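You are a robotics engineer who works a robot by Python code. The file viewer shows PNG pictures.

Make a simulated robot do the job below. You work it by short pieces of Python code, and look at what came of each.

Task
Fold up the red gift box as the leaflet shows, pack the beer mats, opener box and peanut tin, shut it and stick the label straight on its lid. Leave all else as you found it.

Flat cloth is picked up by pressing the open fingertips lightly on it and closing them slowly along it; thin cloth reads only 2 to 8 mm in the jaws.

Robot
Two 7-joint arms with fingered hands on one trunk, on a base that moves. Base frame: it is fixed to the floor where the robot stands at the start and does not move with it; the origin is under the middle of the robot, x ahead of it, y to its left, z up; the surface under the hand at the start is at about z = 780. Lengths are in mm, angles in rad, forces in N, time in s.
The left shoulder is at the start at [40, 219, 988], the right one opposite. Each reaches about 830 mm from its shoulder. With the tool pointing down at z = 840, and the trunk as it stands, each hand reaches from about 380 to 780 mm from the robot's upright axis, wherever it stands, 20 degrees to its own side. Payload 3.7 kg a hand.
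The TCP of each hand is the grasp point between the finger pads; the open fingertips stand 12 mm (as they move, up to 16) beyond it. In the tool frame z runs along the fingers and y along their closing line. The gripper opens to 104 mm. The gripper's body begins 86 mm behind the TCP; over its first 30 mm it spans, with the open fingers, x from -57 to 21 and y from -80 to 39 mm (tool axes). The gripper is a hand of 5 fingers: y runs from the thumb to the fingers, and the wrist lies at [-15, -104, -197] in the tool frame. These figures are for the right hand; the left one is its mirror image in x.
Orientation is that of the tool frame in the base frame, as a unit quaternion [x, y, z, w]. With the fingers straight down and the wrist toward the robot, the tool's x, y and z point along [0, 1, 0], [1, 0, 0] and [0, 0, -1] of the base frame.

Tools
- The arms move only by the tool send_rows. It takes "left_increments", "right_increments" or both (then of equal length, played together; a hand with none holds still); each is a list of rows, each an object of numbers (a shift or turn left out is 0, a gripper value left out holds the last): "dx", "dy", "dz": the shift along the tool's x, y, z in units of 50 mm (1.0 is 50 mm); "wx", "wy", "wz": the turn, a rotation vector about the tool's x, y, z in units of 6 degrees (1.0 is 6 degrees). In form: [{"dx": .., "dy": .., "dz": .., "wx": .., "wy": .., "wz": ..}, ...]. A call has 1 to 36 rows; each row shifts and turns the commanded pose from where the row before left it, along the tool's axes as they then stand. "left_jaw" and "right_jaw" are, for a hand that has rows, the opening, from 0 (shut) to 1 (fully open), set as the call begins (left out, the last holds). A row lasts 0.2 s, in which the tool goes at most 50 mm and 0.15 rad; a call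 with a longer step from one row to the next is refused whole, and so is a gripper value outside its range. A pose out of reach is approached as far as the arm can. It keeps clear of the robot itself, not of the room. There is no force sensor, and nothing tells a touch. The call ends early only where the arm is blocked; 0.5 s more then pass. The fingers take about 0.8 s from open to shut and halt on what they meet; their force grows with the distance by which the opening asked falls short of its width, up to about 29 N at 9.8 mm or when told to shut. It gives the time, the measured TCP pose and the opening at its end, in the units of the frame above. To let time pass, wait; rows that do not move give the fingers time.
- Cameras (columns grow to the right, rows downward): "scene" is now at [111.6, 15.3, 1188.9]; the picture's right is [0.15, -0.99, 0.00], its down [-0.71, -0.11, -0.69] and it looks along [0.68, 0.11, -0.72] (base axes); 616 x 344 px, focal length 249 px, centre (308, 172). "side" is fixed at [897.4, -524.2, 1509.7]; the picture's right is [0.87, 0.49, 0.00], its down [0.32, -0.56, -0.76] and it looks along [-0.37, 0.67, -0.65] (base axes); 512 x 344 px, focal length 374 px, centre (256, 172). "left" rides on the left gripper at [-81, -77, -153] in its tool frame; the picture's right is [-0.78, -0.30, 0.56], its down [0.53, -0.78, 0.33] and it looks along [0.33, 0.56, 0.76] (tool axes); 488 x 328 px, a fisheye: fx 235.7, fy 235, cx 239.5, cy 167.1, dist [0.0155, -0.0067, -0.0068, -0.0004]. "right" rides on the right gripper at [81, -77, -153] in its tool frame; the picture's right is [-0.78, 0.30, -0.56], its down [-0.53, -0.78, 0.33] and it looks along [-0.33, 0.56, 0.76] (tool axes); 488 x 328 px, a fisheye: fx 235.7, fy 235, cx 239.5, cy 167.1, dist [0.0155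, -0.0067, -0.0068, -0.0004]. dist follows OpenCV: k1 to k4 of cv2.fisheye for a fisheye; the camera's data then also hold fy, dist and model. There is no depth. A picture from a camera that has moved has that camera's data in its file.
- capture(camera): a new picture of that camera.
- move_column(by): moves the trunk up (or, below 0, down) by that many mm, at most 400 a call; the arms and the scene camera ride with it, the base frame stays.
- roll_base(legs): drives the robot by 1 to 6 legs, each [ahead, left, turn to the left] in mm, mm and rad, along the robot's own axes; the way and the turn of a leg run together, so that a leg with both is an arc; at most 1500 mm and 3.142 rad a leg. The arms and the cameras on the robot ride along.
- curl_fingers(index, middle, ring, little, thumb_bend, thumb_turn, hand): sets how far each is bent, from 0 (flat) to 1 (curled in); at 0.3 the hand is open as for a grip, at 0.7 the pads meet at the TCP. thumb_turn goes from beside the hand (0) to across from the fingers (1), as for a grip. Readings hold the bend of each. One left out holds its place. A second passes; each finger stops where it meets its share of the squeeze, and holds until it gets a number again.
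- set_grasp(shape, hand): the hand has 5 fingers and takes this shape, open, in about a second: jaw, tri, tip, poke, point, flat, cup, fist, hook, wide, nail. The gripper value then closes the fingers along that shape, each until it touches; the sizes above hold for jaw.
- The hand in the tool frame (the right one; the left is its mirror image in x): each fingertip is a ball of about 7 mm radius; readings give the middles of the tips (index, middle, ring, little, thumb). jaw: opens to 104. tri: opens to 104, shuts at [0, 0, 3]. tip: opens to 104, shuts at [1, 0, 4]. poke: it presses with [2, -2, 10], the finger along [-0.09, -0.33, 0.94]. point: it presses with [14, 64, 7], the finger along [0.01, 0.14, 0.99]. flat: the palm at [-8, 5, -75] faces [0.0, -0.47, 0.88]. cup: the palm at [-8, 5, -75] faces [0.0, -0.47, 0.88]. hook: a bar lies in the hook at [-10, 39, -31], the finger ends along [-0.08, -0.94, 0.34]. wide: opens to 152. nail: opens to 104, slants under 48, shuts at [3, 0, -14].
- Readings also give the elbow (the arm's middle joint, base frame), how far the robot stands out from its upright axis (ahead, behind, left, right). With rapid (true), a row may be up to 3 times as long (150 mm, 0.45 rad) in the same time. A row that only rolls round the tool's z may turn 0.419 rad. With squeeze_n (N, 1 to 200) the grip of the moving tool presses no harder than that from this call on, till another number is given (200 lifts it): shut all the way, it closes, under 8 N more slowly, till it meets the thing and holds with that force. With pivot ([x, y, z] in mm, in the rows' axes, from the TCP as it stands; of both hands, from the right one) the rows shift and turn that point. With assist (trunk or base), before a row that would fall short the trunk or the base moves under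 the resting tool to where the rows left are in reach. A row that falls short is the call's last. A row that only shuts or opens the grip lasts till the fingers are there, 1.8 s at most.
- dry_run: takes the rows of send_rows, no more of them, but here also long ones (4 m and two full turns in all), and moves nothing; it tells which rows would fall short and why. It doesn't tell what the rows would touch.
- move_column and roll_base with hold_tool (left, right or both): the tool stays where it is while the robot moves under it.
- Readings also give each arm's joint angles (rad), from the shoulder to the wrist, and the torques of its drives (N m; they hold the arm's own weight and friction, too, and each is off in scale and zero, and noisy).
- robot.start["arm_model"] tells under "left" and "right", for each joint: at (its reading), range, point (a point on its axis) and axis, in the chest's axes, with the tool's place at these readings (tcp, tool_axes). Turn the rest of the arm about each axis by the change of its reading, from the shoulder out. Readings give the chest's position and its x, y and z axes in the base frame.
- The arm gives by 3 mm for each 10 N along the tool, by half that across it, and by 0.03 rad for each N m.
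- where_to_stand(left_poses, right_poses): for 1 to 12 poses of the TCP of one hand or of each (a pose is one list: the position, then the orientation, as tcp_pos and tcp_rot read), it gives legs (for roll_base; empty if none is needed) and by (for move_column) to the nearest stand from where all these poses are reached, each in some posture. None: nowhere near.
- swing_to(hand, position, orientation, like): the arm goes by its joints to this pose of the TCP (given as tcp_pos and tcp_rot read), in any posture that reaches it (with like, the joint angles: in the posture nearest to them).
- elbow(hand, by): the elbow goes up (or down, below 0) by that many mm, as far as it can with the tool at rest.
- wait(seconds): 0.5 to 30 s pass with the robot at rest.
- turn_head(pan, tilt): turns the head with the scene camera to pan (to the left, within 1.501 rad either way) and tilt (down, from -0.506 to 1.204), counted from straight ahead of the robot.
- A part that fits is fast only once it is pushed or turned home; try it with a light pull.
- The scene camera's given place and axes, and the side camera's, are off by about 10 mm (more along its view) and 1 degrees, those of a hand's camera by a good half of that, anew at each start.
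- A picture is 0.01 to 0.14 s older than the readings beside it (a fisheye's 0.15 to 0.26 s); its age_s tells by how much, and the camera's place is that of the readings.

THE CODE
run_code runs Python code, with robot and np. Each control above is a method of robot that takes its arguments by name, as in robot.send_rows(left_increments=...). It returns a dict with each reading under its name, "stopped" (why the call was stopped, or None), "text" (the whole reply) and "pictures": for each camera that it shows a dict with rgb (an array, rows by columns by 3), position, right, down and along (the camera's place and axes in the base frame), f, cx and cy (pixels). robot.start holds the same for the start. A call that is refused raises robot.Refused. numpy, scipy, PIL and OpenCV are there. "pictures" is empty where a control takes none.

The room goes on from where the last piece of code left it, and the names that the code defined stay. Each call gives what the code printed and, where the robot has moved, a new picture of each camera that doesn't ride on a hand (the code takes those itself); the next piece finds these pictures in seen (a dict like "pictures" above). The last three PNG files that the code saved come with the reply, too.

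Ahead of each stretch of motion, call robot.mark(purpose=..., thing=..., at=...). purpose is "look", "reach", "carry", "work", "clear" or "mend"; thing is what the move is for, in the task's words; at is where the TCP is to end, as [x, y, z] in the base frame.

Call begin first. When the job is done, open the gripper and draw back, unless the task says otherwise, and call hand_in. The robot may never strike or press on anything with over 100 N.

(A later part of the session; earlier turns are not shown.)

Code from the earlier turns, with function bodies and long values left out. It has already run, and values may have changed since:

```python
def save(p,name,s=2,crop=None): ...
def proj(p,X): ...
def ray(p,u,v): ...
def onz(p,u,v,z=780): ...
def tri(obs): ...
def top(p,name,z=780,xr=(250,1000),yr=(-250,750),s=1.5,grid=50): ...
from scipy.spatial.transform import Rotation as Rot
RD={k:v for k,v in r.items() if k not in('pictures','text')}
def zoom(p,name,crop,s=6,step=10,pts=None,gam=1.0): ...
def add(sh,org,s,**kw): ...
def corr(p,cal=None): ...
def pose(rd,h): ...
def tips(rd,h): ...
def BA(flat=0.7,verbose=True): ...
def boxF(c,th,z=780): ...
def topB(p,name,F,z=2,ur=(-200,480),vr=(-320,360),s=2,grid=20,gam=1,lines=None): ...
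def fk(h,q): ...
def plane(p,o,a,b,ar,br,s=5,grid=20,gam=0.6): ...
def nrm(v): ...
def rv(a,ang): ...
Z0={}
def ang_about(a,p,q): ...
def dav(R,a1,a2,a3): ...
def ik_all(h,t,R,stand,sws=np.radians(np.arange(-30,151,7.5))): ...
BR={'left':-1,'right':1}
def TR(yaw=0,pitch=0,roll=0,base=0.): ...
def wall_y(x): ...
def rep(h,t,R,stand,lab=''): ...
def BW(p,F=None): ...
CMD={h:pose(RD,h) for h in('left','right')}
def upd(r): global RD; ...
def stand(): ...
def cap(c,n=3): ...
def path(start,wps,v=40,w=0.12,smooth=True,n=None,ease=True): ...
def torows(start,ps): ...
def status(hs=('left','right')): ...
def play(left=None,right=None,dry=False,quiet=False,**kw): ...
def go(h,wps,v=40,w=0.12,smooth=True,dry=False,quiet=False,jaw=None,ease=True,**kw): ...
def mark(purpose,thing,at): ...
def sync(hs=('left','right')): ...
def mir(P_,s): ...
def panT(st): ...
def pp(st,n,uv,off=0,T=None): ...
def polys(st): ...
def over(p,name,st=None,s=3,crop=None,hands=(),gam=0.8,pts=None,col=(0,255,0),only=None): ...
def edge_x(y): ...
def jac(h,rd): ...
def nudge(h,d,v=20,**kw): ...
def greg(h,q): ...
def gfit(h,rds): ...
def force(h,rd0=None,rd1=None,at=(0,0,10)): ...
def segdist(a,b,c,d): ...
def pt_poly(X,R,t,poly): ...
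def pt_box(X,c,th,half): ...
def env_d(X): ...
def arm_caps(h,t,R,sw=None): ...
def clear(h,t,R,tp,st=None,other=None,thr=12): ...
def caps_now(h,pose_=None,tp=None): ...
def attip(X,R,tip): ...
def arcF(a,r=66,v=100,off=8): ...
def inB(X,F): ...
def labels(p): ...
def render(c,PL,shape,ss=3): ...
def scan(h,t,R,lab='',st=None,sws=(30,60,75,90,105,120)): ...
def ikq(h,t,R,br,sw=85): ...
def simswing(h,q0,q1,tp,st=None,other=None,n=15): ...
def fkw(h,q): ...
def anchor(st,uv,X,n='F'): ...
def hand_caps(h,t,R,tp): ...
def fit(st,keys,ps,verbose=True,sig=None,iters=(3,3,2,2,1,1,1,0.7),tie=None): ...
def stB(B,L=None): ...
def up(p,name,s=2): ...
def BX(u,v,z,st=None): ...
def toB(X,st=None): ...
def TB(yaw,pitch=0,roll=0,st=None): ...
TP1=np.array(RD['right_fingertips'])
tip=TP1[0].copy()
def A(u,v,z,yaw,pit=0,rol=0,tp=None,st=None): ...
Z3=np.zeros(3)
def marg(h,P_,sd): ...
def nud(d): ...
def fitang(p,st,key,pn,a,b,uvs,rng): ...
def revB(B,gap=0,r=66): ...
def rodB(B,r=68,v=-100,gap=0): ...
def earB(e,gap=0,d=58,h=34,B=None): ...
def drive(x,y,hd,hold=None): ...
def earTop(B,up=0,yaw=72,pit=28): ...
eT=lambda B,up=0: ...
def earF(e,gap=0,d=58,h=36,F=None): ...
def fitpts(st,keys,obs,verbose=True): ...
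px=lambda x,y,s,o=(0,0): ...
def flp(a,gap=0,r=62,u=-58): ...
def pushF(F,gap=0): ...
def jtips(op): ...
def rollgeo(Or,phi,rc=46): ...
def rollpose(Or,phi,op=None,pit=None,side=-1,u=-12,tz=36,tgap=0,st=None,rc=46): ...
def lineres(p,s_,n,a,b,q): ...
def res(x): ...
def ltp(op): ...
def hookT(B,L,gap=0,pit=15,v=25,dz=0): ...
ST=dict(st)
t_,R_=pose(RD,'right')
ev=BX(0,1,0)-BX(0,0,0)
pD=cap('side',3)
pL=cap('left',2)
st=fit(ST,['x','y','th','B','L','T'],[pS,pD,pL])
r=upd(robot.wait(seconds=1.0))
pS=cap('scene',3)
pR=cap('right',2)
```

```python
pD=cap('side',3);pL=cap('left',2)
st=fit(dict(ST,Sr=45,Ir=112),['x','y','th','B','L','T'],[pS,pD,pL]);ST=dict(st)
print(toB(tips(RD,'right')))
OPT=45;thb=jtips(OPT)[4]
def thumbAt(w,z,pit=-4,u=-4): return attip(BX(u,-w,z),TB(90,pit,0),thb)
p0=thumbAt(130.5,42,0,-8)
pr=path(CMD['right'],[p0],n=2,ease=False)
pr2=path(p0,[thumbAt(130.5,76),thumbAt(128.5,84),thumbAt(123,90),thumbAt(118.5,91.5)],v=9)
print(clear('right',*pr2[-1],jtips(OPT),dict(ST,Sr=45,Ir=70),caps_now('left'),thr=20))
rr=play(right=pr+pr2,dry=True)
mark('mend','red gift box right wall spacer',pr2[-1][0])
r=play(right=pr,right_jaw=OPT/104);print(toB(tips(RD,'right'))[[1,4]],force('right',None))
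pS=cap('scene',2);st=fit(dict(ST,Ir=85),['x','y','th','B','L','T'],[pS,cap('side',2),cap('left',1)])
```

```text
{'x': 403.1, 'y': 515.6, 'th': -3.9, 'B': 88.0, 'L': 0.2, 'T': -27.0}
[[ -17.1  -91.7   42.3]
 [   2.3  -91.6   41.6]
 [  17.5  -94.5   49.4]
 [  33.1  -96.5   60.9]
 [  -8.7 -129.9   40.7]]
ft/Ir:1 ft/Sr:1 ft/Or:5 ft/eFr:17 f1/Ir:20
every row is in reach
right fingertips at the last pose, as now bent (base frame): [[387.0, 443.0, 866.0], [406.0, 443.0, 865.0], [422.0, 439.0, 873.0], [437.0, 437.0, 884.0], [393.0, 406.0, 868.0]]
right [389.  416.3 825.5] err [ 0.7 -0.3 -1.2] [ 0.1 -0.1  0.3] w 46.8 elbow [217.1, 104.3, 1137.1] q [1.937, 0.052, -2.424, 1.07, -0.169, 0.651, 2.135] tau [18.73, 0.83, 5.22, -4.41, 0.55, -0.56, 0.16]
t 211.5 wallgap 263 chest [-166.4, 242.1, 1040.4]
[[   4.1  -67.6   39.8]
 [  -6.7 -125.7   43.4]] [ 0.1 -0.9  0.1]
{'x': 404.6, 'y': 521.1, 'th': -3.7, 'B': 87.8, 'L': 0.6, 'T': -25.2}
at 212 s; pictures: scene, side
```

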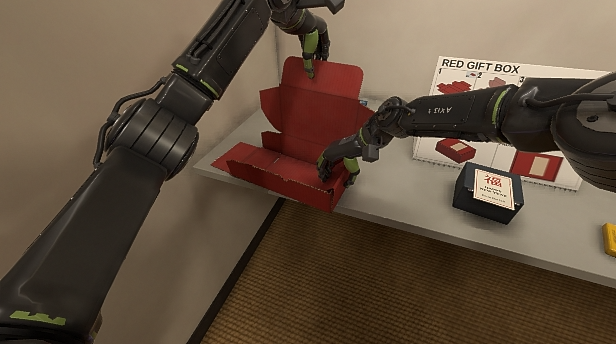

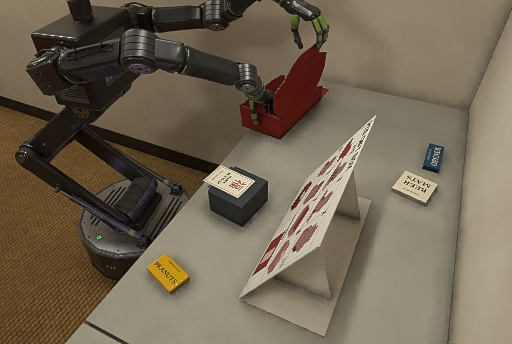

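```python
ST=dict(st);print(RD['right_fingertips'],force('left',None),toB(tips(RD,'left'))[:3],toB(pp(ST,'T',(373,20))))
thb=np.array(RD['right_fingertips'][4])
pr2=path(CMD['right'],[thumbAt(131,60,-2,-7),thumbAt(130.5,76),thumbAt(128.5,84),thumbAt(123,90),thumbAt(119,91.5)],v=9)
r=play(right=pr2);print(toB(tips(RD,'right'))[[1,4]],force('right',None),RD['right_fingertips'][4])
pS=cap('scene',3);pD=cap('side',3);pR=cap('right',2);pL=cap('left',2)
st=fit(dict(ST,Ir=75),['x','y','th','B','L','T'],[pS,pD,pL])
over(pR,'r.png',st,4,(100,100,340,300),gam=0.6);over(pS,'s.png',st,12,(300,140,380,220),gam=0.65)
```

```text
[[5.2, 31.6, 3.5], [-11.6, 32.5, 4.0], [-27.0, 29.6, 0.1], [-41.2, 32.0, -11.0], [-0.5, -25.5, 0.0]] [ 0.3 -0.2 -0.1] [[ 1.232e+02 -1.000e-01  2.847e+02]
 [ 1.220e+02  1.810e+01  2.853e+02]
 [ 1.214e+02  3.340e+01  2.891e+02]] [115.3  20.  288.8]
right [392.4 429.3 869.9] err [-1.5  0.8 -1.9] [ 0.1 -0.1  0.3] w 44.9 elbow [211.5, 119.3, 1136.3] q [1.932, 0.019, -2.257, 0.916, -0.44, 0.862, 2.346] tau [17.77, 0.24, 5.22, -3.9, 0.59, -0.72, 0.13]
t 213.6 wallgap 262 chest [-166.7, 241.9, 1037.2]
[[   5.   -63.2   82.5]
 [  -5.1 -123.1   86.8]] [ 0.2 -2.1  2.1] [-0.8, -30.2, 3.1]
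{'x': 404.1, 'y': 536.6, 'th': -3.6, 'B': 87.7, 'L': 0.4, 'T': -25.8}
at 214 s; pictures: scene, side, r.png, s.png
```

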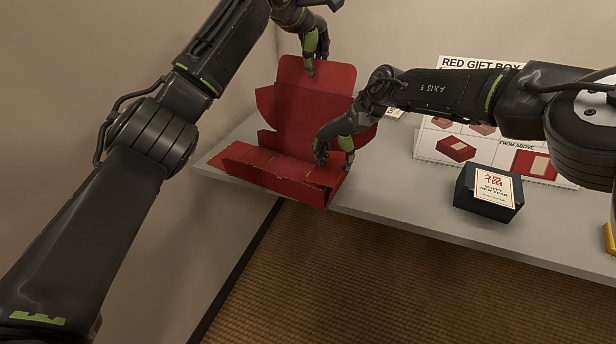

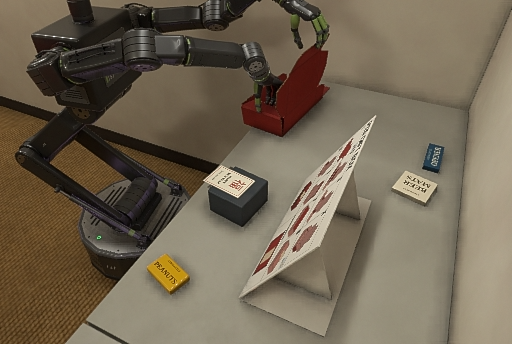

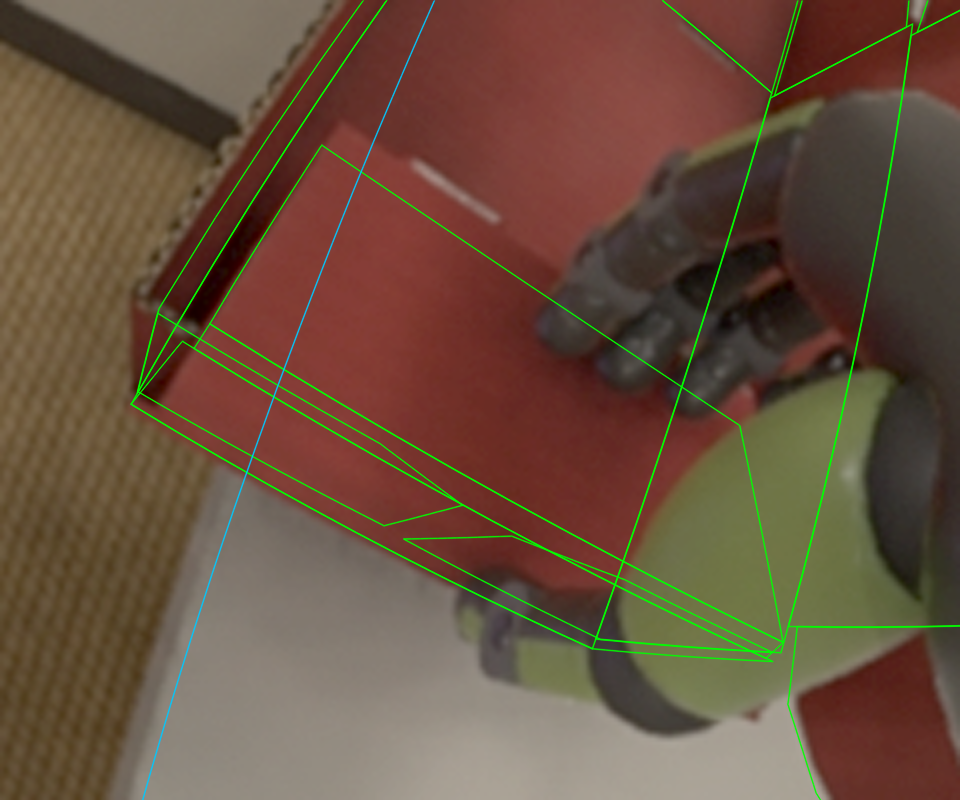

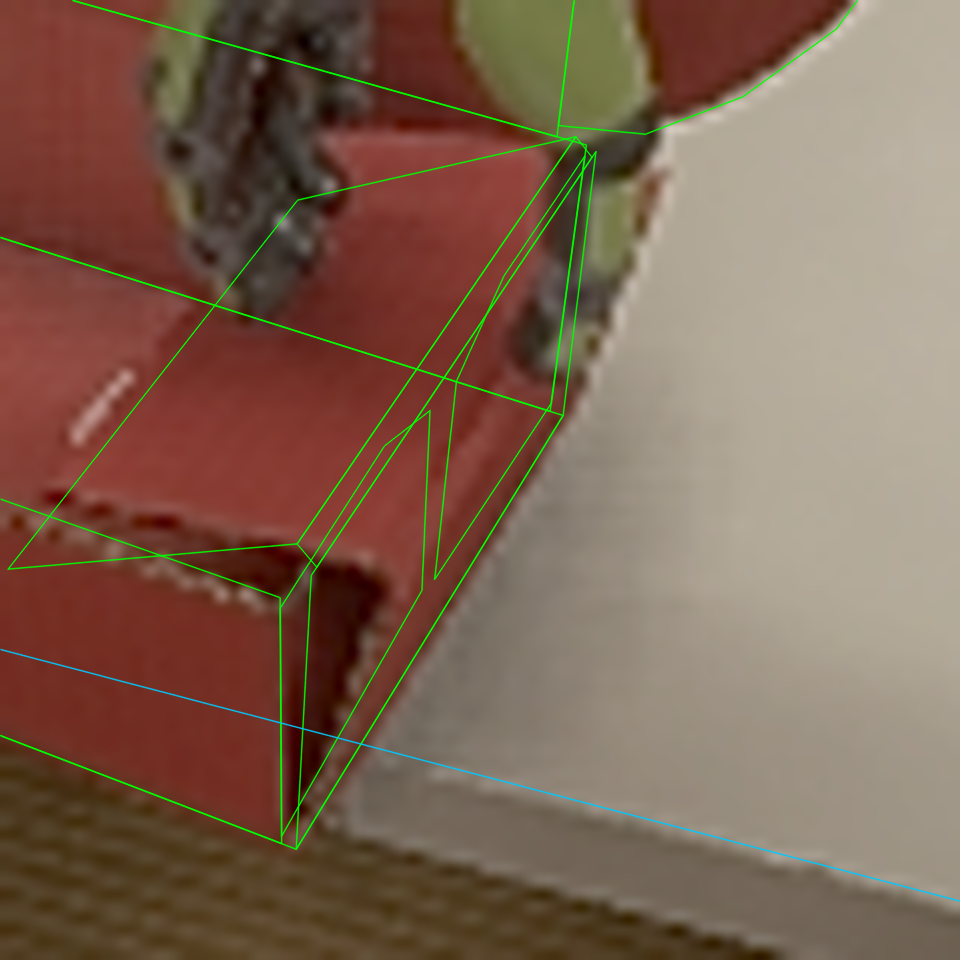

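```python
ST=dict(st,Or=78,Sr=40,Ir=68)
ltip=tip*[-1,1,1];LTP1=TP1*[-1,1,1]
def poses_for(S):
    AL=lambda u,v,z,yaw,pit=0,rol=0,tp=None:attip(BX(u,v,z,S),TB(yaw,pit,rol,S),ltip if tp is None else tp)
    L={'eB0':AL(97,175,33,-98,3,-5),'eB1':AL(25,94,34,-80,2),'eF0':AL(-95,175,34,-60,3),'eF1':AL(-27,94,30,-80,3),'fl0':AL(-58,182,-19,-25,30),'fl1':AL(-58,132,62,-35,22),
       'hw':AL(-20,117,70,0,8,0,Z3),'r0':AL(-25,245,70,-60,30,0,Z3),'r1':AL(-12,103,68,-90,40,0,Z3),'r2':AL(-12,116,38,-90,-5,0,Z3)}
    R={'hold':AL(-70,20,0,0,3,0,Z3),'r1':AL(-12,-125,90,90,38,0,Z3),'r2':AL(-12,-116,38,90,-5,0,Z3)}
    return L,R
def marg2(h,P_,sd,sws=np.radians(np.arange(-30,151,15))):
    best=-1
    for b in(-1,):
        BR[h]=b;s=ik_all(h,*P_,sd,sws)
        if h=='left': s=[a for a in s if wall_y(a[2][0])-a[2][1]>110]
        best=max([best]+[a[3] for a in s])
    BR[h]=-1;return best
import time;t0_=time.time()
for S in[dict(ST,x=420,y=405,th=10)]:
    L_,R_=poses_for(S)
    for k,P_ in L_.items():
        W=P_[0]+P_[1]@Z0['left']['wt'];print(k,np.round(W),round(wall_y(W[0])-W[1]))
    res=[]
    for x in(-140,-100,-60,-20):
      for y in(260,310,360):
        for hd in(-15,-5,5,15):
            sd=(x,y,np.radians(hd),1036)
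            m=[marg2('left',P_,sd) for P_ in L_.values()]+[marg2('right',P_,sd) for P_ in R_.values()]
            res.append((x,y,hd,np.array(m)))
    for nm,idx in(('all',list(range(13))),('G1',[0,1,2,3,6,7,8,9,10,11,12]),('G2',[2,3,4,5,6,7,8,9,10,11,12])):
        print(nm)
        for a in sorted(res,key=lambda a:-a[3][idx].min())[:4]: print(a[:3],np.round(a[3],2).tolist())
print(time.time()-t0_)
```

```text
eB0 [519. 806. 972.] 76
eB1 [383. 706. 980.] 168
eF0 [182. 740. 976.] 122
eF1 [331. 700. 973.] 171
fl0 [ 87. 668. 810.] 188
fl1 [123. 656. 927.] 202
hw [ 248.  509. 1032.] 357
r0 [243. 797. 969.] 69
r1 [369. 711. 933.] 162
r2 [ 388.  605. 1025.] 269
all
(-140, 260, -15) [-1.0, 0.71, 0.39, 0.56, 0.4, 0.19, 0.26, 0.68, 0.52, 0.81, 0.01, -1.0, -1.0]
(-140, 260, -5) [-1.0, 0.7, 0.43, 0.58, 0.43, 0.25, 0.39, 0.72, 0.53, 0.79, 0.21, 0.34, 0.25]
(-140, 260, 5) [-1.0, 0.68, 0.45, 0.58, 0.5, 0.34, 0.54, 0.74, 0.51, 0.75, 0.42, 0.59, 0.64]
(-140, 260, 15) [-1.0, 0.63, 0.48, 0.71, 0.59, 0.46, 0.7, 0.75, 0.49, 0.68, 0.6, 0.65, 0.82]
G1
(-100, 310, -15) [0.32, 0.4, 0.16, 0.18, 0.23, -1.0, 0.1, 0.52, 0.65, 0.27, 0.2, 0.34, 0.25]
(-60, 310, -5) [0.37, 0.2, 0.16, 0.18, 0.2, -1.0, 0.08, 0.53, 0.49, 0.27, 0.38, 0.6, 0.69]
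(-20, 310, 5) [0.38, 0.2, 0.16, 0.18, 0.19, -1.0, 0.02, 0.53, 0.5, 0.26, 0.45, 0.7, 0.82]
(-140, 260, -15) [-1.0, 0.71, 0.39, 0.56, 0.4, 0.19, 0.26, 0.68, 0.52, 0.81, 0.01, -1.0, -1.0]
G2
(-140, 260, 15) [-1.0, 0.63, 0.48, 0.71, 0.59, 0.46, 0.7, 0.75, 0.49, 0.68, 0.6, 0.65, 0.82]
(-140, 260, 5) [-1.0, 0.68, 0.45, 0.58, 0.5, 0.34, 0.54, 0.74, 0.51, 0.75, 0.42, 0.59, 0.64]
(-100, 260, 15) [-1.0, 0.69, 0.45, 0.58, 0.49, 0.34, 0.53, 0.74, 0.51, 0.74, 0.56, 0.71, 0.87]
(-140, 310, 15) [-1.0, 0.7, 0.3, 0.47, 0.5, 0.37, 0.7, 0.66, 0.57, 0.74, 0.64, 0.57, 0.8]
13.195730209350586
at 214 s; pictures: none, as the robot has not moved
```

```python
tl,Rl=CMD['left'];tr,Rr=CMD['right']
WL=(np.array([345,655,975.]),TR(-22,8))
pl=path(CMD['left'],[(tl+[6,0,30],Rl),(tl+[-50,30,36],TR(-6,14)),(np.array([380,620,1030.]),TR(-16,10)),WL],v=40)
PF=(BX(-80,5,34),TB(0,3))
pr=path(CMD['right'],[(tr+[0,-6,32],Rr),(BX(-45,-70,135),TB(48,3)),(BX(-82,5,105),TB(3,3)),PF],v=35,w=0.14)
n=len(pr);pl+=[pl[-1]]*(n-len(pl))
for (t,R),Pl in zip(pr,pl): print(toB(t),clear('right',t,R,jtips(60),dict(ST,Or=62,Ir=66),caps_now('left',Pl),thr=12),'| L',clear('left',*Pl,ltp(44),dict(ST,B=82),None,thr=12))
rr=play(left=pl,right=pr,dry=True)
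for b in(1,-1):
    BR['right']=b;rep('right',*PF,stand(),str(b));rep('right',*pr[7],stand(),str(b))
BR['right']=-1
```

```text
[  -2.9 -112.6  106.7] f1/Ir:4 f0/Ir:4 f2/Ir:8 | L 
[  -3.7 -114.4  124.7]  | L 
[  -9.2 -109.2  128.9]  | L 
[ -18.  -100.6  131.9]  | L 
[-28.4 -89.9 133.8]  | L 
[-38.5 -78.5 134.8]  | L 
[-46.6 -67.6 135. ]  | L 
[-54.7 -53.4 133.6]  | L 
[-63.4 -36.1 130.4] cam/o.fore:11 | L 
[-71.5 -18.8 125.3] cam/o.fore:-12 | L 
[-77.9  -4.4 118.3] cam/o.fore:-24 fore/o.fore:22 | L 
[-81.6   4.  109.6] cam/o.fore:-18 fore/o.fore:-3 wrist/o.fore:-0 | L 
[-81.9   5.1  85.9] fore/o.fore:-21 wrist/o.fore:-18 cam/o.fore:2 fore/o.upper:11 wrist/o.upper:15 | L 
[-80.9   5.1  51.3] fore/o.fore:-29 wrist/o.fore:-26 fore/o.upper:-12 wrist/o.upper:-4 | L 
[-80.   5.  34.] fore/o.fore:-28 wrist/o.fore:-24 fore/o.upper:-20 wrist/o.upper:-11 | L 
right hand would fall short: row 6, 7, 8, 9, 10, 11, 12, 13, 14 (row 6: joint 3, 7 at its end (1 is at the shoulder); short by 11.0 mm and 0.105 rad; no clear posture reaches the last pose from here; it does with the base 100.0 mm ahead and 0.0 to the left; it does with the tool turned by [0.192, 0.175, 0.017] rad about the base axes; with assist the robot looks for a place from which the rows are in reach)
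left fingertips at the last pose, as now bent (base frame): [[370.0, 638.0, 974.0], [377.0, 655.0, 974.0], [384.0, 670.0, 979.0], [390.0, 684.0, 991.0], [319.0, 667.0, 967.0]]
right fingertips at the last pose, as now bent (base frame): [[355.0, 552.0, 812.0], [354.0, 535.0, 812.0], [353.0, 519.0, 816.0], [353.0, 504.0, 828.0], [294.0, 549.0, 810.0]]
1          r wristloc [436. 199. -30.] d=578  NONE
1          r wristloc [455.  61.  70.] d=507  sw 38..150 best 98 m=0.44 q=[ 1.7  0.  -1.6  1.3 -2.   1.2 -2.1] 
-1         r wristloc [436. 199. -30.] d=578  NONE
-1         r wristloc [455.  61.  70.] d=507  sw 15..150 best 98 m=0.44 q=[ 1.7  0.  -1.6  1.3  1.2 -1.2  1. ]
at 214 s; pictures: scene, side
```

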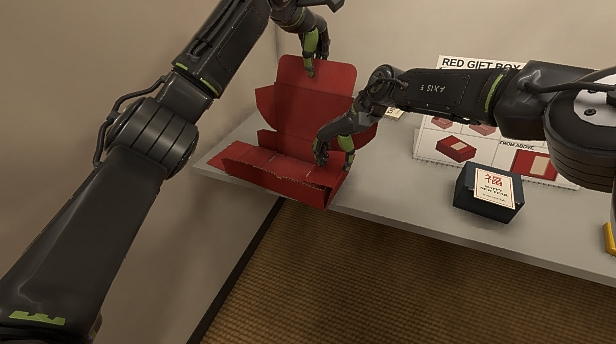

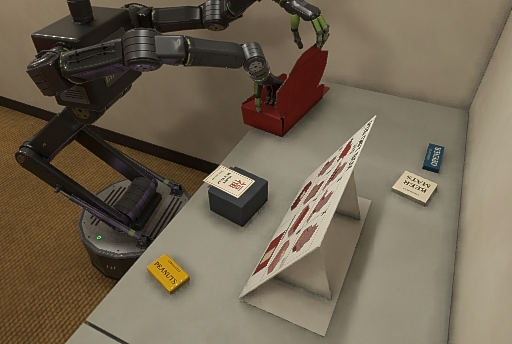

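```python
PFL=(BX(-82,12,34),TB(0,3))
pl=path(CMD['left'],[(tl+[6,0,30],Rl),(tl+[-60,6,36],TR(-3,13)),(BX(-60,10,200),TB(0,7)),(BX(-82,12,110),TB(0,3)),PFL],v=40)
pr=path(CMD['right'],[(tr+[0,-8,34],TB(90,4)),(np.array([392,335,925.]),TR(86,33)),(np.array([345,245,935.]),TR(58,31)),(np.array([325,195,940.]),TR(38,18))],v=35,w=0.14,n=len(pl))
for Pr,Pl in zip(pr,pl): print(toB(Pl[0]),clear('right',*Pr,jtips(45),dict(ST,Or=62,Ir=66),caps_now('left',Pl),thr=12),'| L',clear('left',*Pl,ltp(44),dict(ST,B=82),None,thr=12))
print(max(Rot.from_matrix(pr[i][1].T@pr[i+1][1]).magnitude() for i in range(len(pr)-1)))
rr=play(left=pl,right=pr,dry=True)
if 'every row' in rr['text']:
    mark('reach','red gift box front wall',PFL[0])
    r=play(left=pl[:-3],right=pr[:-3])
    pS=cap('scene',2);pD=cap('side',2);pL=cap('left',2)
    st=fit(dict(ST,Or=62,Ir=66,B=82,T=-20),['x','y','th','B','L','T','Or'],[pS,pD]);over(pL,'l.png',st,2);over(pS,'s.png',st,5,(190,40,400,230))
```

```text
[ 98.6 -12.1 301.3] f1/Ir:5 f0/Ir:5 f2/Ir:9 | L 
[ 73.  -11.7 317.3]  | L 
[ 34.3 -10.4 318.8]  | L 
[  0.4  -5.2 303.1]  | L 
[-23.7   0.9 273.4]  | L 
[-42.6   6.2 240.1]  | L 
[-58.2   9.8 204.8]  | L 
[-71.2  11.  168.4]  | L 
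[-80.3  11.8 130.8]  | L 
[-82.   12.1  92.1]  | L 
[-82.   12.1  53.4]  | L 
[-82.  12.  34.]  | L 
0.1423696647181316
every row is in reach
left fingertips at the last pose, as now bent (base frame): [[353.0, 546.0, 812.0], [354.0, 564.0, 812.0], [356.0, 579.0, 816.0], [358.0, 595.0, 828.0], [294.0, 556.0, 810.0]]
right fingertips at the last pose, as now bent (base frame): [[345.0, 219.0, 944.0], [355.0, 205.0, 944.0], [364.0, 192.0, 948.0], [372.0, 179.0, 960.0], [303.0, 178.0, 926.0]]
left [325.9 554.9 909.8] err [ 1.4  0.7 -2.3] [-0.1  0.3  0.1] w 43.6 elbow [-3.6, 712.1, 952.8] q [1.148, 0.719, -0.764, 1.789, 0.977, -1.501, 0.476] tau [13.63, 2.82, 5.12, 1.8, -0.49, 0.68, 0.03]
right [341.5 236.9 935.7] err [ 0.2  0.4 -0.2] [-0.3 -0.1  0. ] w 44.2 elbow [126.8, -164.2, 1173.7] q [2.391, 0.927, -2.515, 2.149, 0.26, -0.194, 1.681] tau [10.79, -5.8, 7.13, -1.71, -0.08, -0.32, 0.18]
t 216.8 wallgap 139 chest [-167.0, 241.1, 1039.1]
{'x': 403.9, 'y': 536.9, 'th': -3.7, 'B': 81.6, 'L': 0.2, 'T': -24.6, 'Or': 66.6}
at 217 s; pictures: scene, side, l.png, s.png
```

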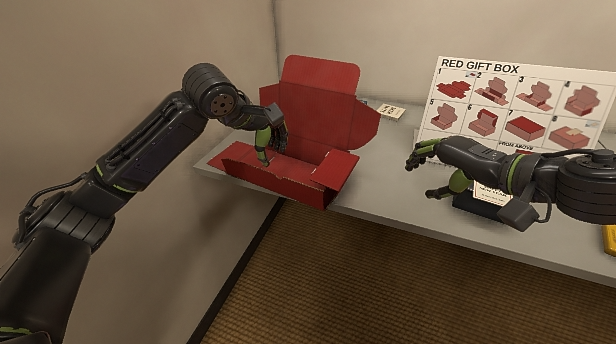

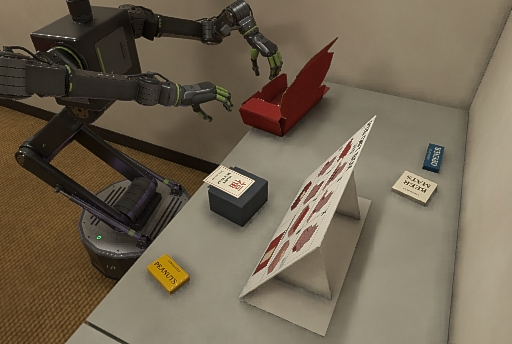

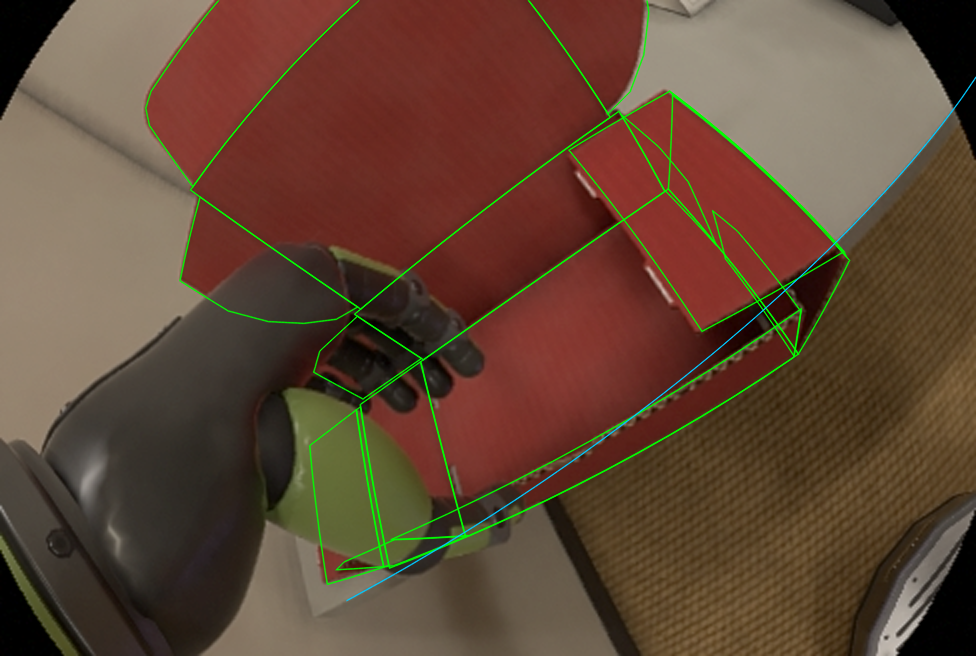

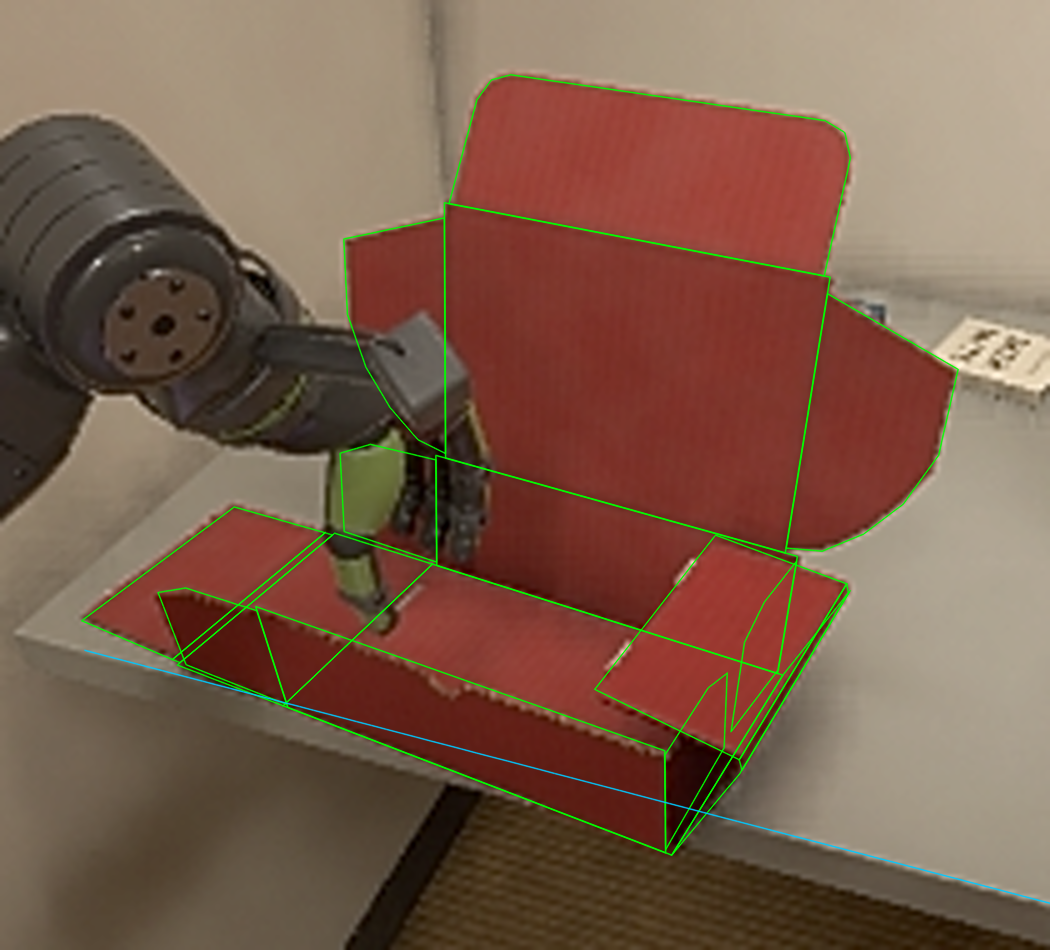

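```python
ST=dict(st,F=83,Sr=40,Ir=64)
r=play(left=pl[-3:],right=pr[-3:],quiet=True)
r=play(left=[CMD['left']],left_jaw=0.0,squeeze_n=8);status(['right']);print(RD['left_fingertips'])
pS=cap('scene',2);pD=cap('side',2);pL=cap('left',2)
st=fit(ST,['x','y','th','B','Or'],[pS,pD]);over(pL,'l.png',st,2);over(pS,'s.png',st,5,(190,40,400,230))
```

```text
left [325.1 555.3 814. ] err [ 2.1  1.3 -1.3] [ 0. -0. -0.] w 0.0 elbow [-31.0, 708.7, 907.8] q [0.955, 0.745, -0.82, 1.799, 0.855, -1.318, 0.485] tau [12.53, 3.35, 5.32, 2.52, -0.5, 0.69, 0.01]
t 220.2 wallgap 140 chest [-168.8, 240.5, 1037.8]
right [324.8 196.5 938.6] err [-0.2  1.5 -1.4] [ 0.2 -0.2  0.1] w 44.2 elbow [105.0, -168.4, 1197.6] q [2.559, 0.913, -2.52, 2.276, 0.92, -0.557, 1.325] tau [9.77, -6.11, 6.41, -2.77, -0.47, 0.18, 0.17]
t 220.2 wallgap 140 chest [-168.8, 240.5, 1037.8]
[[-6.1, 6.8, 4.0], [11.2, 6.8, 2.8], [28.3, 5.6, 1.7], [43.2, 3.6, -12.3], [-0.4, -8.2, 4.1]]
{'x': 404.9, 'y': 537.6, 'th': -3.1, 'B': 81.3, 'Or': 67.0}
at 220 s; pictures: scene, side, l.png, s.png
```

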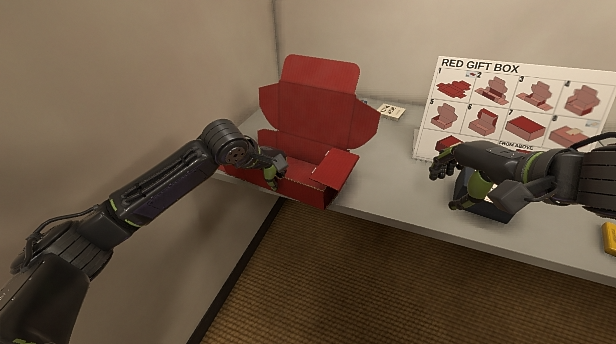

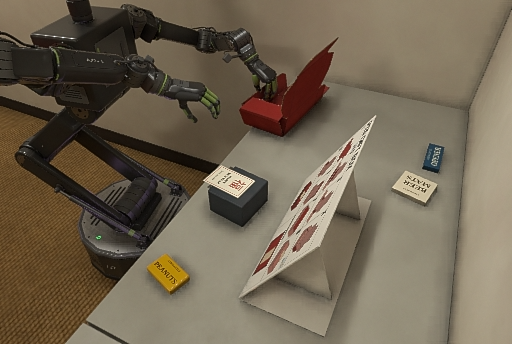

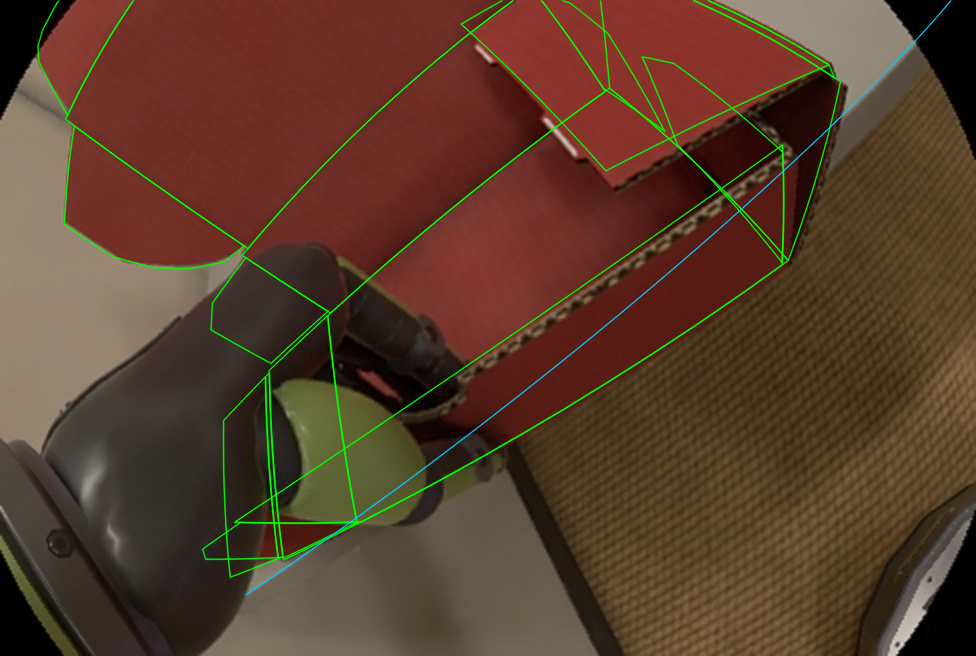

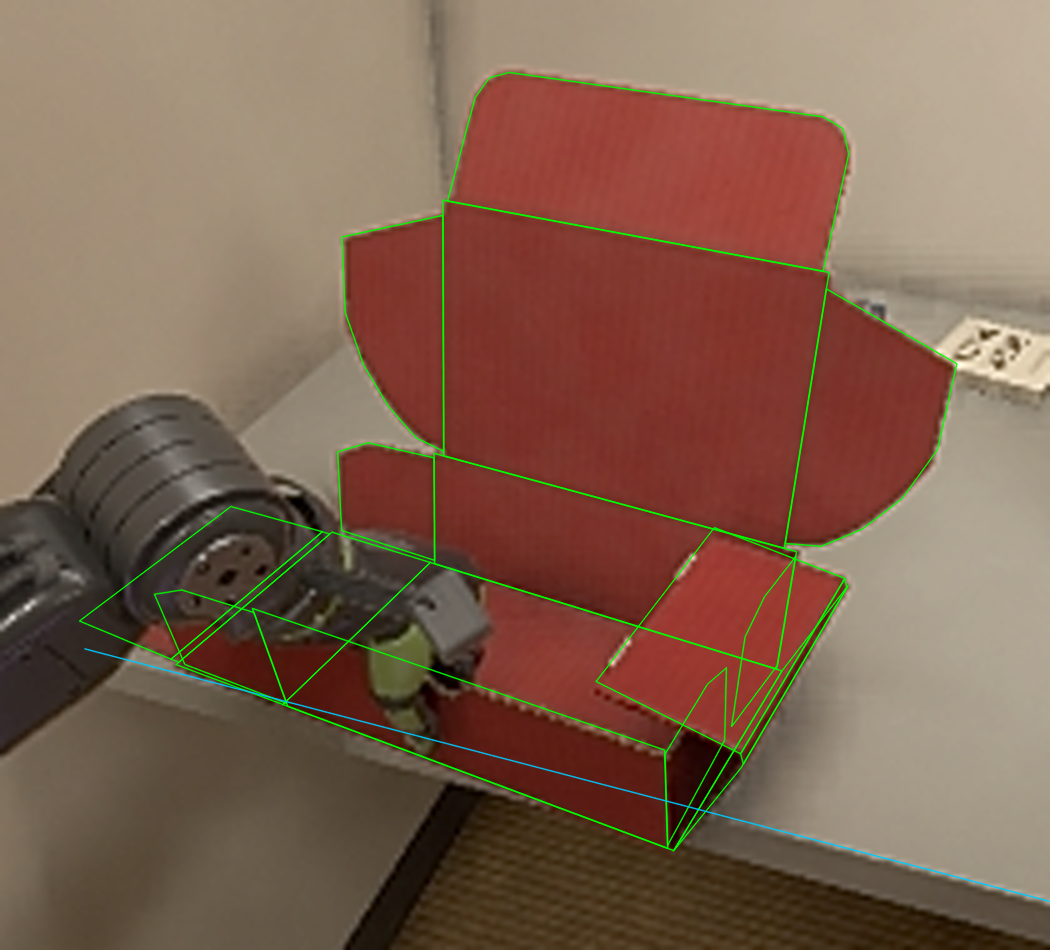

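```python
ST=dict(st);S3=dict(ST,x=420,y=405,th=9)
def carry(P_,S0,S1):
    R0,t0=panT(S0)['bot'];R1,t1=panT(S1)['bot'];Q=R1@R0.T;return (t1+Q@(P_[0]-t0),Q@P_[1])
tg=carry(CMD['left'],ST,S3);print(clear('left',*tg,ltp(0),None,caps_now('right'),thr=30))
mark('carry','red gift box',tg[0])
r=go('left',[tg],v=15,w=0.04)
r=upd(robot.elbow(hand='right',by=-170));sync(['right']);status(['right'])
pS=cap('scene',2);pD=cap('side',2);pL=cap('left',2)
st=fit(S3,['x','y','th','B','Or'],[pS,pD]);over(pS,'s.png',st,5,(220,40,430,240))
X=BX(-76.5,182,0,st);print('overhang',edge_x(X[1])-X[0])
```

```text
f0/table:26 f1/table:27
left [338.2 402.4 812.9] err [ 1.7 -1.5 -2.4] [ 0.3  0.  -0. ] w 0.0 elbow [51.0, 613.2, 888.8] q [1.035, 0.339, -1.004, 1.803, 0.499, -1.641, 0.958] tau [14.24, -0.46, 4.9, 2.68, -0.61, 0.39, 0.0]
t 223.2 wallgap 241 chest [-168.5, 240.0, 1037.8]
right [324.9 195.8 939.1] err [0. 0. 0.] [0. 0. 0.] w 44.2 elbow [143.2, -194.8, 1030.9] q [1.492, 1.117, -1.25, 2.274, 1.026, -1.082, 0.846] tau [10.46, -0.3, 7.15, -0.53, -0.54, 0.47, 0.09]
t 225.6 wallgap 237 chest [-168.7, 240.2, 1036.6]
{'x': 420.9, 'y': 409.6, 'th': 13.3, 'B': 79.8, 'Or': 65.5}
overhang 41.08576218570448
at 226 s; pictures: scene, side, s.png
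```

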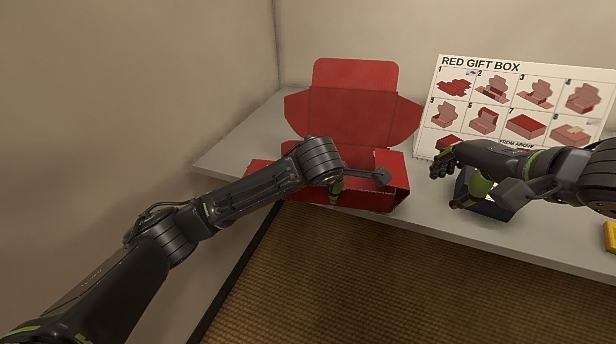

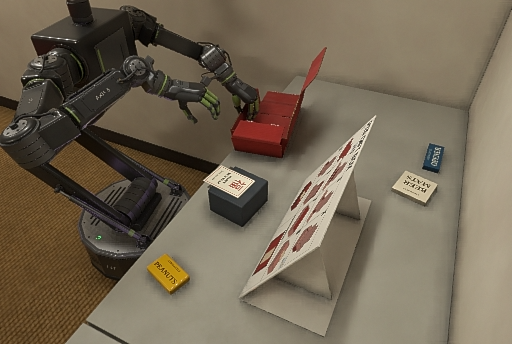

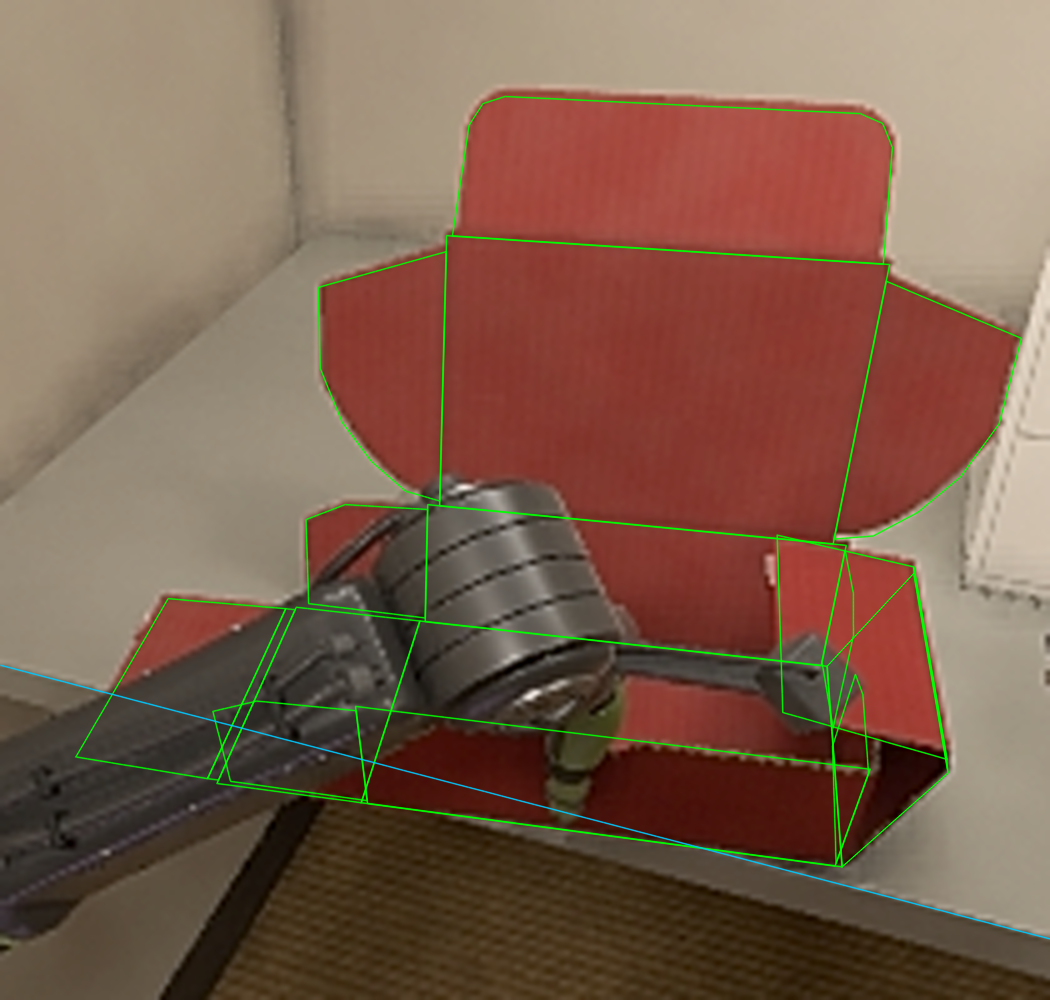

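```python
ST=dict(st,T=-22)
OPE=60;lt=ltp(OPE)
def AL(u,v,z,yaw,pit=0,rol=0,tp=None,st=None): return attip(BX(u,v,z,st),TB(yaw,pit,rol,st),ltip if tp is None else tp)
def earBl(e,gap=0,d=57,h=42):
    s_=dict(ST,eBl=e);X=pp(s_,'eBl',(76.5+h,117+d),-(8.7+gap))-np.array([0,0,np.interp(e,[0,60,122],[0,3,9])])
    return attip(X,TB(np.interp(e,[0,60,122],[-48,-52,-62]),np.interp(e,[0,60,122],[0,4,12]),0),lt[0]),s_
HR=(BX(-68,5,-2.5),TB(0,3));othR=caps_now('right',(BX(-68,5,7),TB(0,1)),jtips(104));rep('right',*HR,stand())
print(clear('right',BX(-68,5,7),TB(0,1),jtips(104),ST,None,thr=20))
for e in(0,20,40,60,80,100,122):
    P_,s_=earBl(e);print(e,toB(P_[0]),clear('left',*P_,lt,s_,othR,thr=14));rep('left',*P_,stand())
wl=[(BX(-82,20,100),TB(-3,3)),(BX(-50,150,115),TB(-28,3)),AL(55,215,75,-46,0,0,lt[0]),AL(96,208,48,-48,0,0,lt[0]),earBl(0,5)[0]]
pl=path(CMD['left'],wl,v=38)
pr=[CMD['right']]*3+path(CMD['right'],[(BX(-85,-60,140),TB(8,7)),(BX(-72,3,95),TB(0,3)),(BX(-69,5,20),TB(0,3))],v=38,n=len(pl)-3)
for Pr,Pl in zip(pr,pl): print(toB(Pl[0]),toB(Pr[0]),clear('right',*Pr,jtips(104),ST,caps_now('left',Pl,lt),thr=12),'| L',clear('left',*Pl,lt,ST,None,thr=12))
rr=play(left=pl,right=pr,dry=True)
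```

```text
r wristloc [430.  15. -66.] d=462  sw 0..150 best 90 m=0.61 q=[ 1.4  0.2 -1.6  1.6  0.8 -1.4  1.5] 
f1/bot:-4 f0/bot:-3 pt/F:-3 f1/table:-3 f0/table:-2 f2/bot:-0 f2/table:1
0 [ 72.2 205.5  43.4] f0/eBl:-1 p0/eBl:2 palm/Dl:3 p0/Dl:4 p1/Dl:9 f1/eBl:13
           l wristloc [629. 316. -15.] d=599  sw -30..128 best -15 m=0.49 q=[ 1.3  0.1  0.3  0.5  0.3 -1.5 -1. ] wallgap 216..301
20 [ 53.2 205.6  45.1] f0/eBl:-4 p0/eBl:-1 p1/Dl:14
           l wristloc [609. 322. -16.] d=581  sw -30..128 best 60 m=0.73 q=[ 1.3  0.5 -1.   0.8  1.5 -1.2 -0.7] wallgap 182..317
40 [ 35.6 198.8  46.5] f0/eBl:-6 p0/eBl:-2 p1/eBl:12 f1/eBl:13
           l wristloc [591. 320. -17.] d=562  sw -30..128 best 75 m=0.90 q=[ 1.4  0.6 -1.3  0.9  1.8 -1.1 -0.7] wallgap 162..330
60 [ 21.5 186.   47.3] f0/eBl:-6 p0/eBl:-1 p1/eBl:8 f1/eBl:10
           l wristloc [577. 312. -19.] d=547  sw -30..128 best 82 m=1.00 q=[ 1.5  0.7 -1.4  1.1  1.9 -1.  -0.7] wallgap 151..344
80 [ 13.9 169.4  45.4] f0/eBl:-6 p0/eBl:-0 p1/eBl:4 f1/eBl:6
           l wristloc [570. 306. -26.] d=539  sw -30..128 best 75 m=0.97 q=[ 1.3  0.7 -1.2  1.1  1.8 -1.  -0.7] wallgap 147..352
100 [ 12.9 150.4  42.4] f0/eBl:-3 p0/eBl:0 p1/eBl:1 f1/eBl:2 f2/eBl:10 p2/eBl:11
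           l wristloc [571. 297. -35.] d=540  sw -30..120 best 75 m=0.99 q=[ 1.3  0.7 -1.2  1.1  1.8 -1.  -0.7] wallgap 151..357
122 [ 19.8 129.6  37.6] p1/eBl:-3 f1/eBl:-3 f2/eBl:-2 f0/eBl:-0 p0/eBl:2 p2/eBl:2 f3/eBl:2
           l wristloc [581. 287. -47.] d=549  sw -30..120 best 68 m=0.94 q=[ 1.3  0.6 -1.1  1.   1.8 -1.1 -0.8] wallgap 164..358
[-83.4  14.   52.5] [-142.3 -186.7  157. ]  | L 
[-82.7  17.1  89.4] [-142.3 -186.7  157. ]  | L 
[-79.2  31.5 105. ] [-142.3 -186.7  157. ]  | L 
[-71.2  64.6 110.2] [-134.  -172.4  156.8]  | L 
[-62.4 100.5 113.2] [-118.2 -143.4  154.9]  | L 
[-53.5 136.4 114.8] [-103.8 -113.8  151.2]  | L 
[-42.  171.1 113.5] [-91.8 -83.5 145.5]  | L 
[-23.2 202.2 106.7] [-83.3 -52.5 137.8]  | L 
[  0.3 228.7  96.4] [-77.1 -23.1 124.1]  | L 
[ 29.1 245.5  81.3] [-72.4   0.8 102.2]  | L 
[ 60.5 242.3  62.1] [-71.2   4.4  69.6]  | L 
[ 79.4 223.6  45.3] [-69.8   5.   36.5]  | L f0/eBl:7
[ 77.1 205.5  42.5] [-69.   5.  20.] pt/F:5 f1/bot:11 f0/bot:12 | L palm/Dl:-0 p0/Dl:2 f0/eBl:4 p0/eBl:5 p1/Dl:10
every row is in reach
left fingertips at the last pose, as now bent (base frame): [[450.0, 619.0, 819.0], [461.0, 633.0, 819.0], [467.0, 648.0, 822.0], [475.0, 661.0, 835.0], [443.0, 632.0, 819.0]]
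right fingertips at the last pose, as now bent (base frame): [[381.0, 411.0, 798.0], [385.0, 394.0, 798.0], [389.0, 379.0, 802.0], [393.0, 365.0, 814.0], [323.0, 391.0, 796.0]]
at 226 s; pictures: scene, side
```

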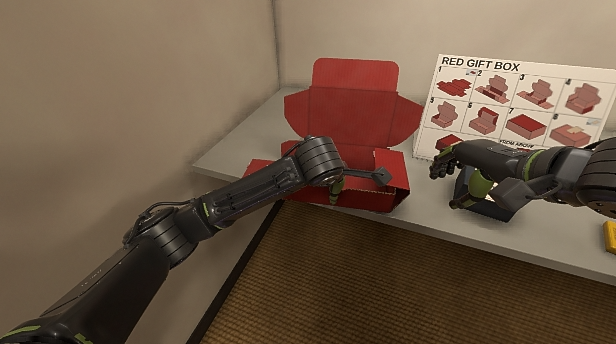

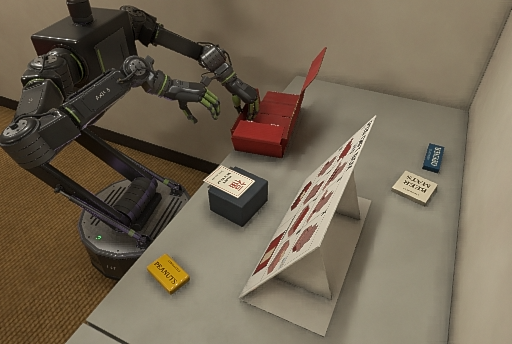

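```python
def earBl(e,gap=0,d=57,h=45):
    s_=dict(ST,eBl=e);X=pp(s_,'eBl',(76.5+h,117+d),-(8.9+gap))-np.array([0,0,np.interp(e,[0,60,122],[0,3,5])])
    return attip(X,TB(np.interp(e,[0,60,122],[-52,-50,-44]),np.interp(e,[0,50,122],[5,17,23]),0),lt[0]),s_
for e in(0,20,40,60,80,100,122):
    P_,s_=earBl(e);print(e,toB(P_[0]),clear('left',*P_,lt,s_,othR,thr=12))
wl=[(BX(-82,20,100),TB(-3,3)),(BX(-50,150,115),TB(-28,3)),AL(55,217,78,-48,4,0,lt[0]),AL(97,210,50,-52,5,0,lt[0]),earBl(0,5)[0]]
pl=path(CMD['left'],wl,v=38)
pr=[CMD['right']]*3+path(CMD['right'],[(BX(-85,-60,140),TB(8,7)),(BX(-73,3,95),TB(0,3)),(BX(-72,5,22),TB(0,3))],v=38,n=len(pl)-3)
print([clear('left',*Pl,lt,ST,None,thr=8) for Pl in pl[-4:]])
mark('reach','red gift box back left ear',pl[-1][0])
r=play(left=[CMD['left']],left_jaw=OPE/104,squeeze_n=200,quiet=True)
r=play(left=pl,right=pr,right_jaw=1.0)
refR=RD
r=go('right',[(BX(-71,5,-2.5),TB(0,3))],v=8);print(force('right',refR),toB(tips(RD,'left')),RD['right_width'])
pS=cap('scene',2);pD=cap('side',2);pL=cap('left',2)
st=fit(ST,['x','y','th','B','Or','T'],[pS,pD]);over(pS,'s.png',st,5,(220,40,430,240));over(pL,'l.png',st,2)
```

```text
0 [ 75.1 207.   43.1] f0/eBl:-2 p0/eBl:4 p0/Dl:7 palm/Dl:9
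20 [ 55.1 206.3  42.5] f0/eBl:-4 p0/eBl:3
40 [ 36.5 198.6  41.7] f0/eBl:-4 p0/eBl:5
60 [ 21.6 184.9  41.4] f0/eBl:-3 p0/eBl:6
80 [ 11.1 166.5  41.4] f0/eBl:-1 p0/eBl:7
100 [  7.3 145.9  40.2] f0/eBl:0 p0/eBl:9 f1/eBl:10
122 [ 11.  123.3  37.6] f0/eBl:0 f1/eBl:4 f2/eBl:9 p0/eBl:11 p1/eBl:11 ft/Ol:11
['', '', 'f0/eBl:6', 'f0/eBl:3 p0/Dl:6 p0/eBl:6 palm/Dl:6']
left [451.6 628.3 820.7] err [ 0.5 -1.3 -2.1] [-0.2 -0.1 -0.2] w 61.2 elbow [83.3, 626.8, 986.0] q [1.346, 0.335, -0.668, 0.473, 1.337, -1.281, -0.993] tau [18.43, 1.2, 2.15, 4.23, 0.63, 0.39, -0.03]
right [350.5 397.7 801. ] err [ 0.9 -0.3 -2.4] [-0.3 -0.1  0.2] w 104.0 elbow [234.0, 60.2, 982.4] q [1.396, 0.223, -1.487, 1.607, 0.714, -1.491, 1.391] tau [15.75, -0.43, 7.3, 1.13, -0.92, 0.16, 0.13]
t 231.2 wallgap 229 chest [-165.9, 243.4, 1037.1]
right [353.2 397.5 788.7] err [ 2.6 -0.6  9.8] [ 0.2 -1.9  0. ] w 102.8 elbow [235.3, 60.2, 978.0] q [1.375, 0.225, -1.527, 1.607, 0.656, -1.457, 1.428] tau [8.81, -0.3, 2.82, -0.63, 1.19, -0.06, 0.14]
t 232.6 wallgap 235 chest [-168.8, 240.1, 1038.1]
[ 0.5 -0.9 15. ] [[ 95.4 172.4  42.6]
 [108.4 182.8  41.6]
 [121.4 191.2  46.2]
 [133.4 201.5  57.9]
 [ 54.5 235.3  36.6]] 102.8
{'x': 419.7, 'y': 409.2, 'th': 13.4, 'B': 79.3, 'Or': 66.7, 'T': -23.1}
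at 233 s; pictures: scene, side, s.png, l.png
```

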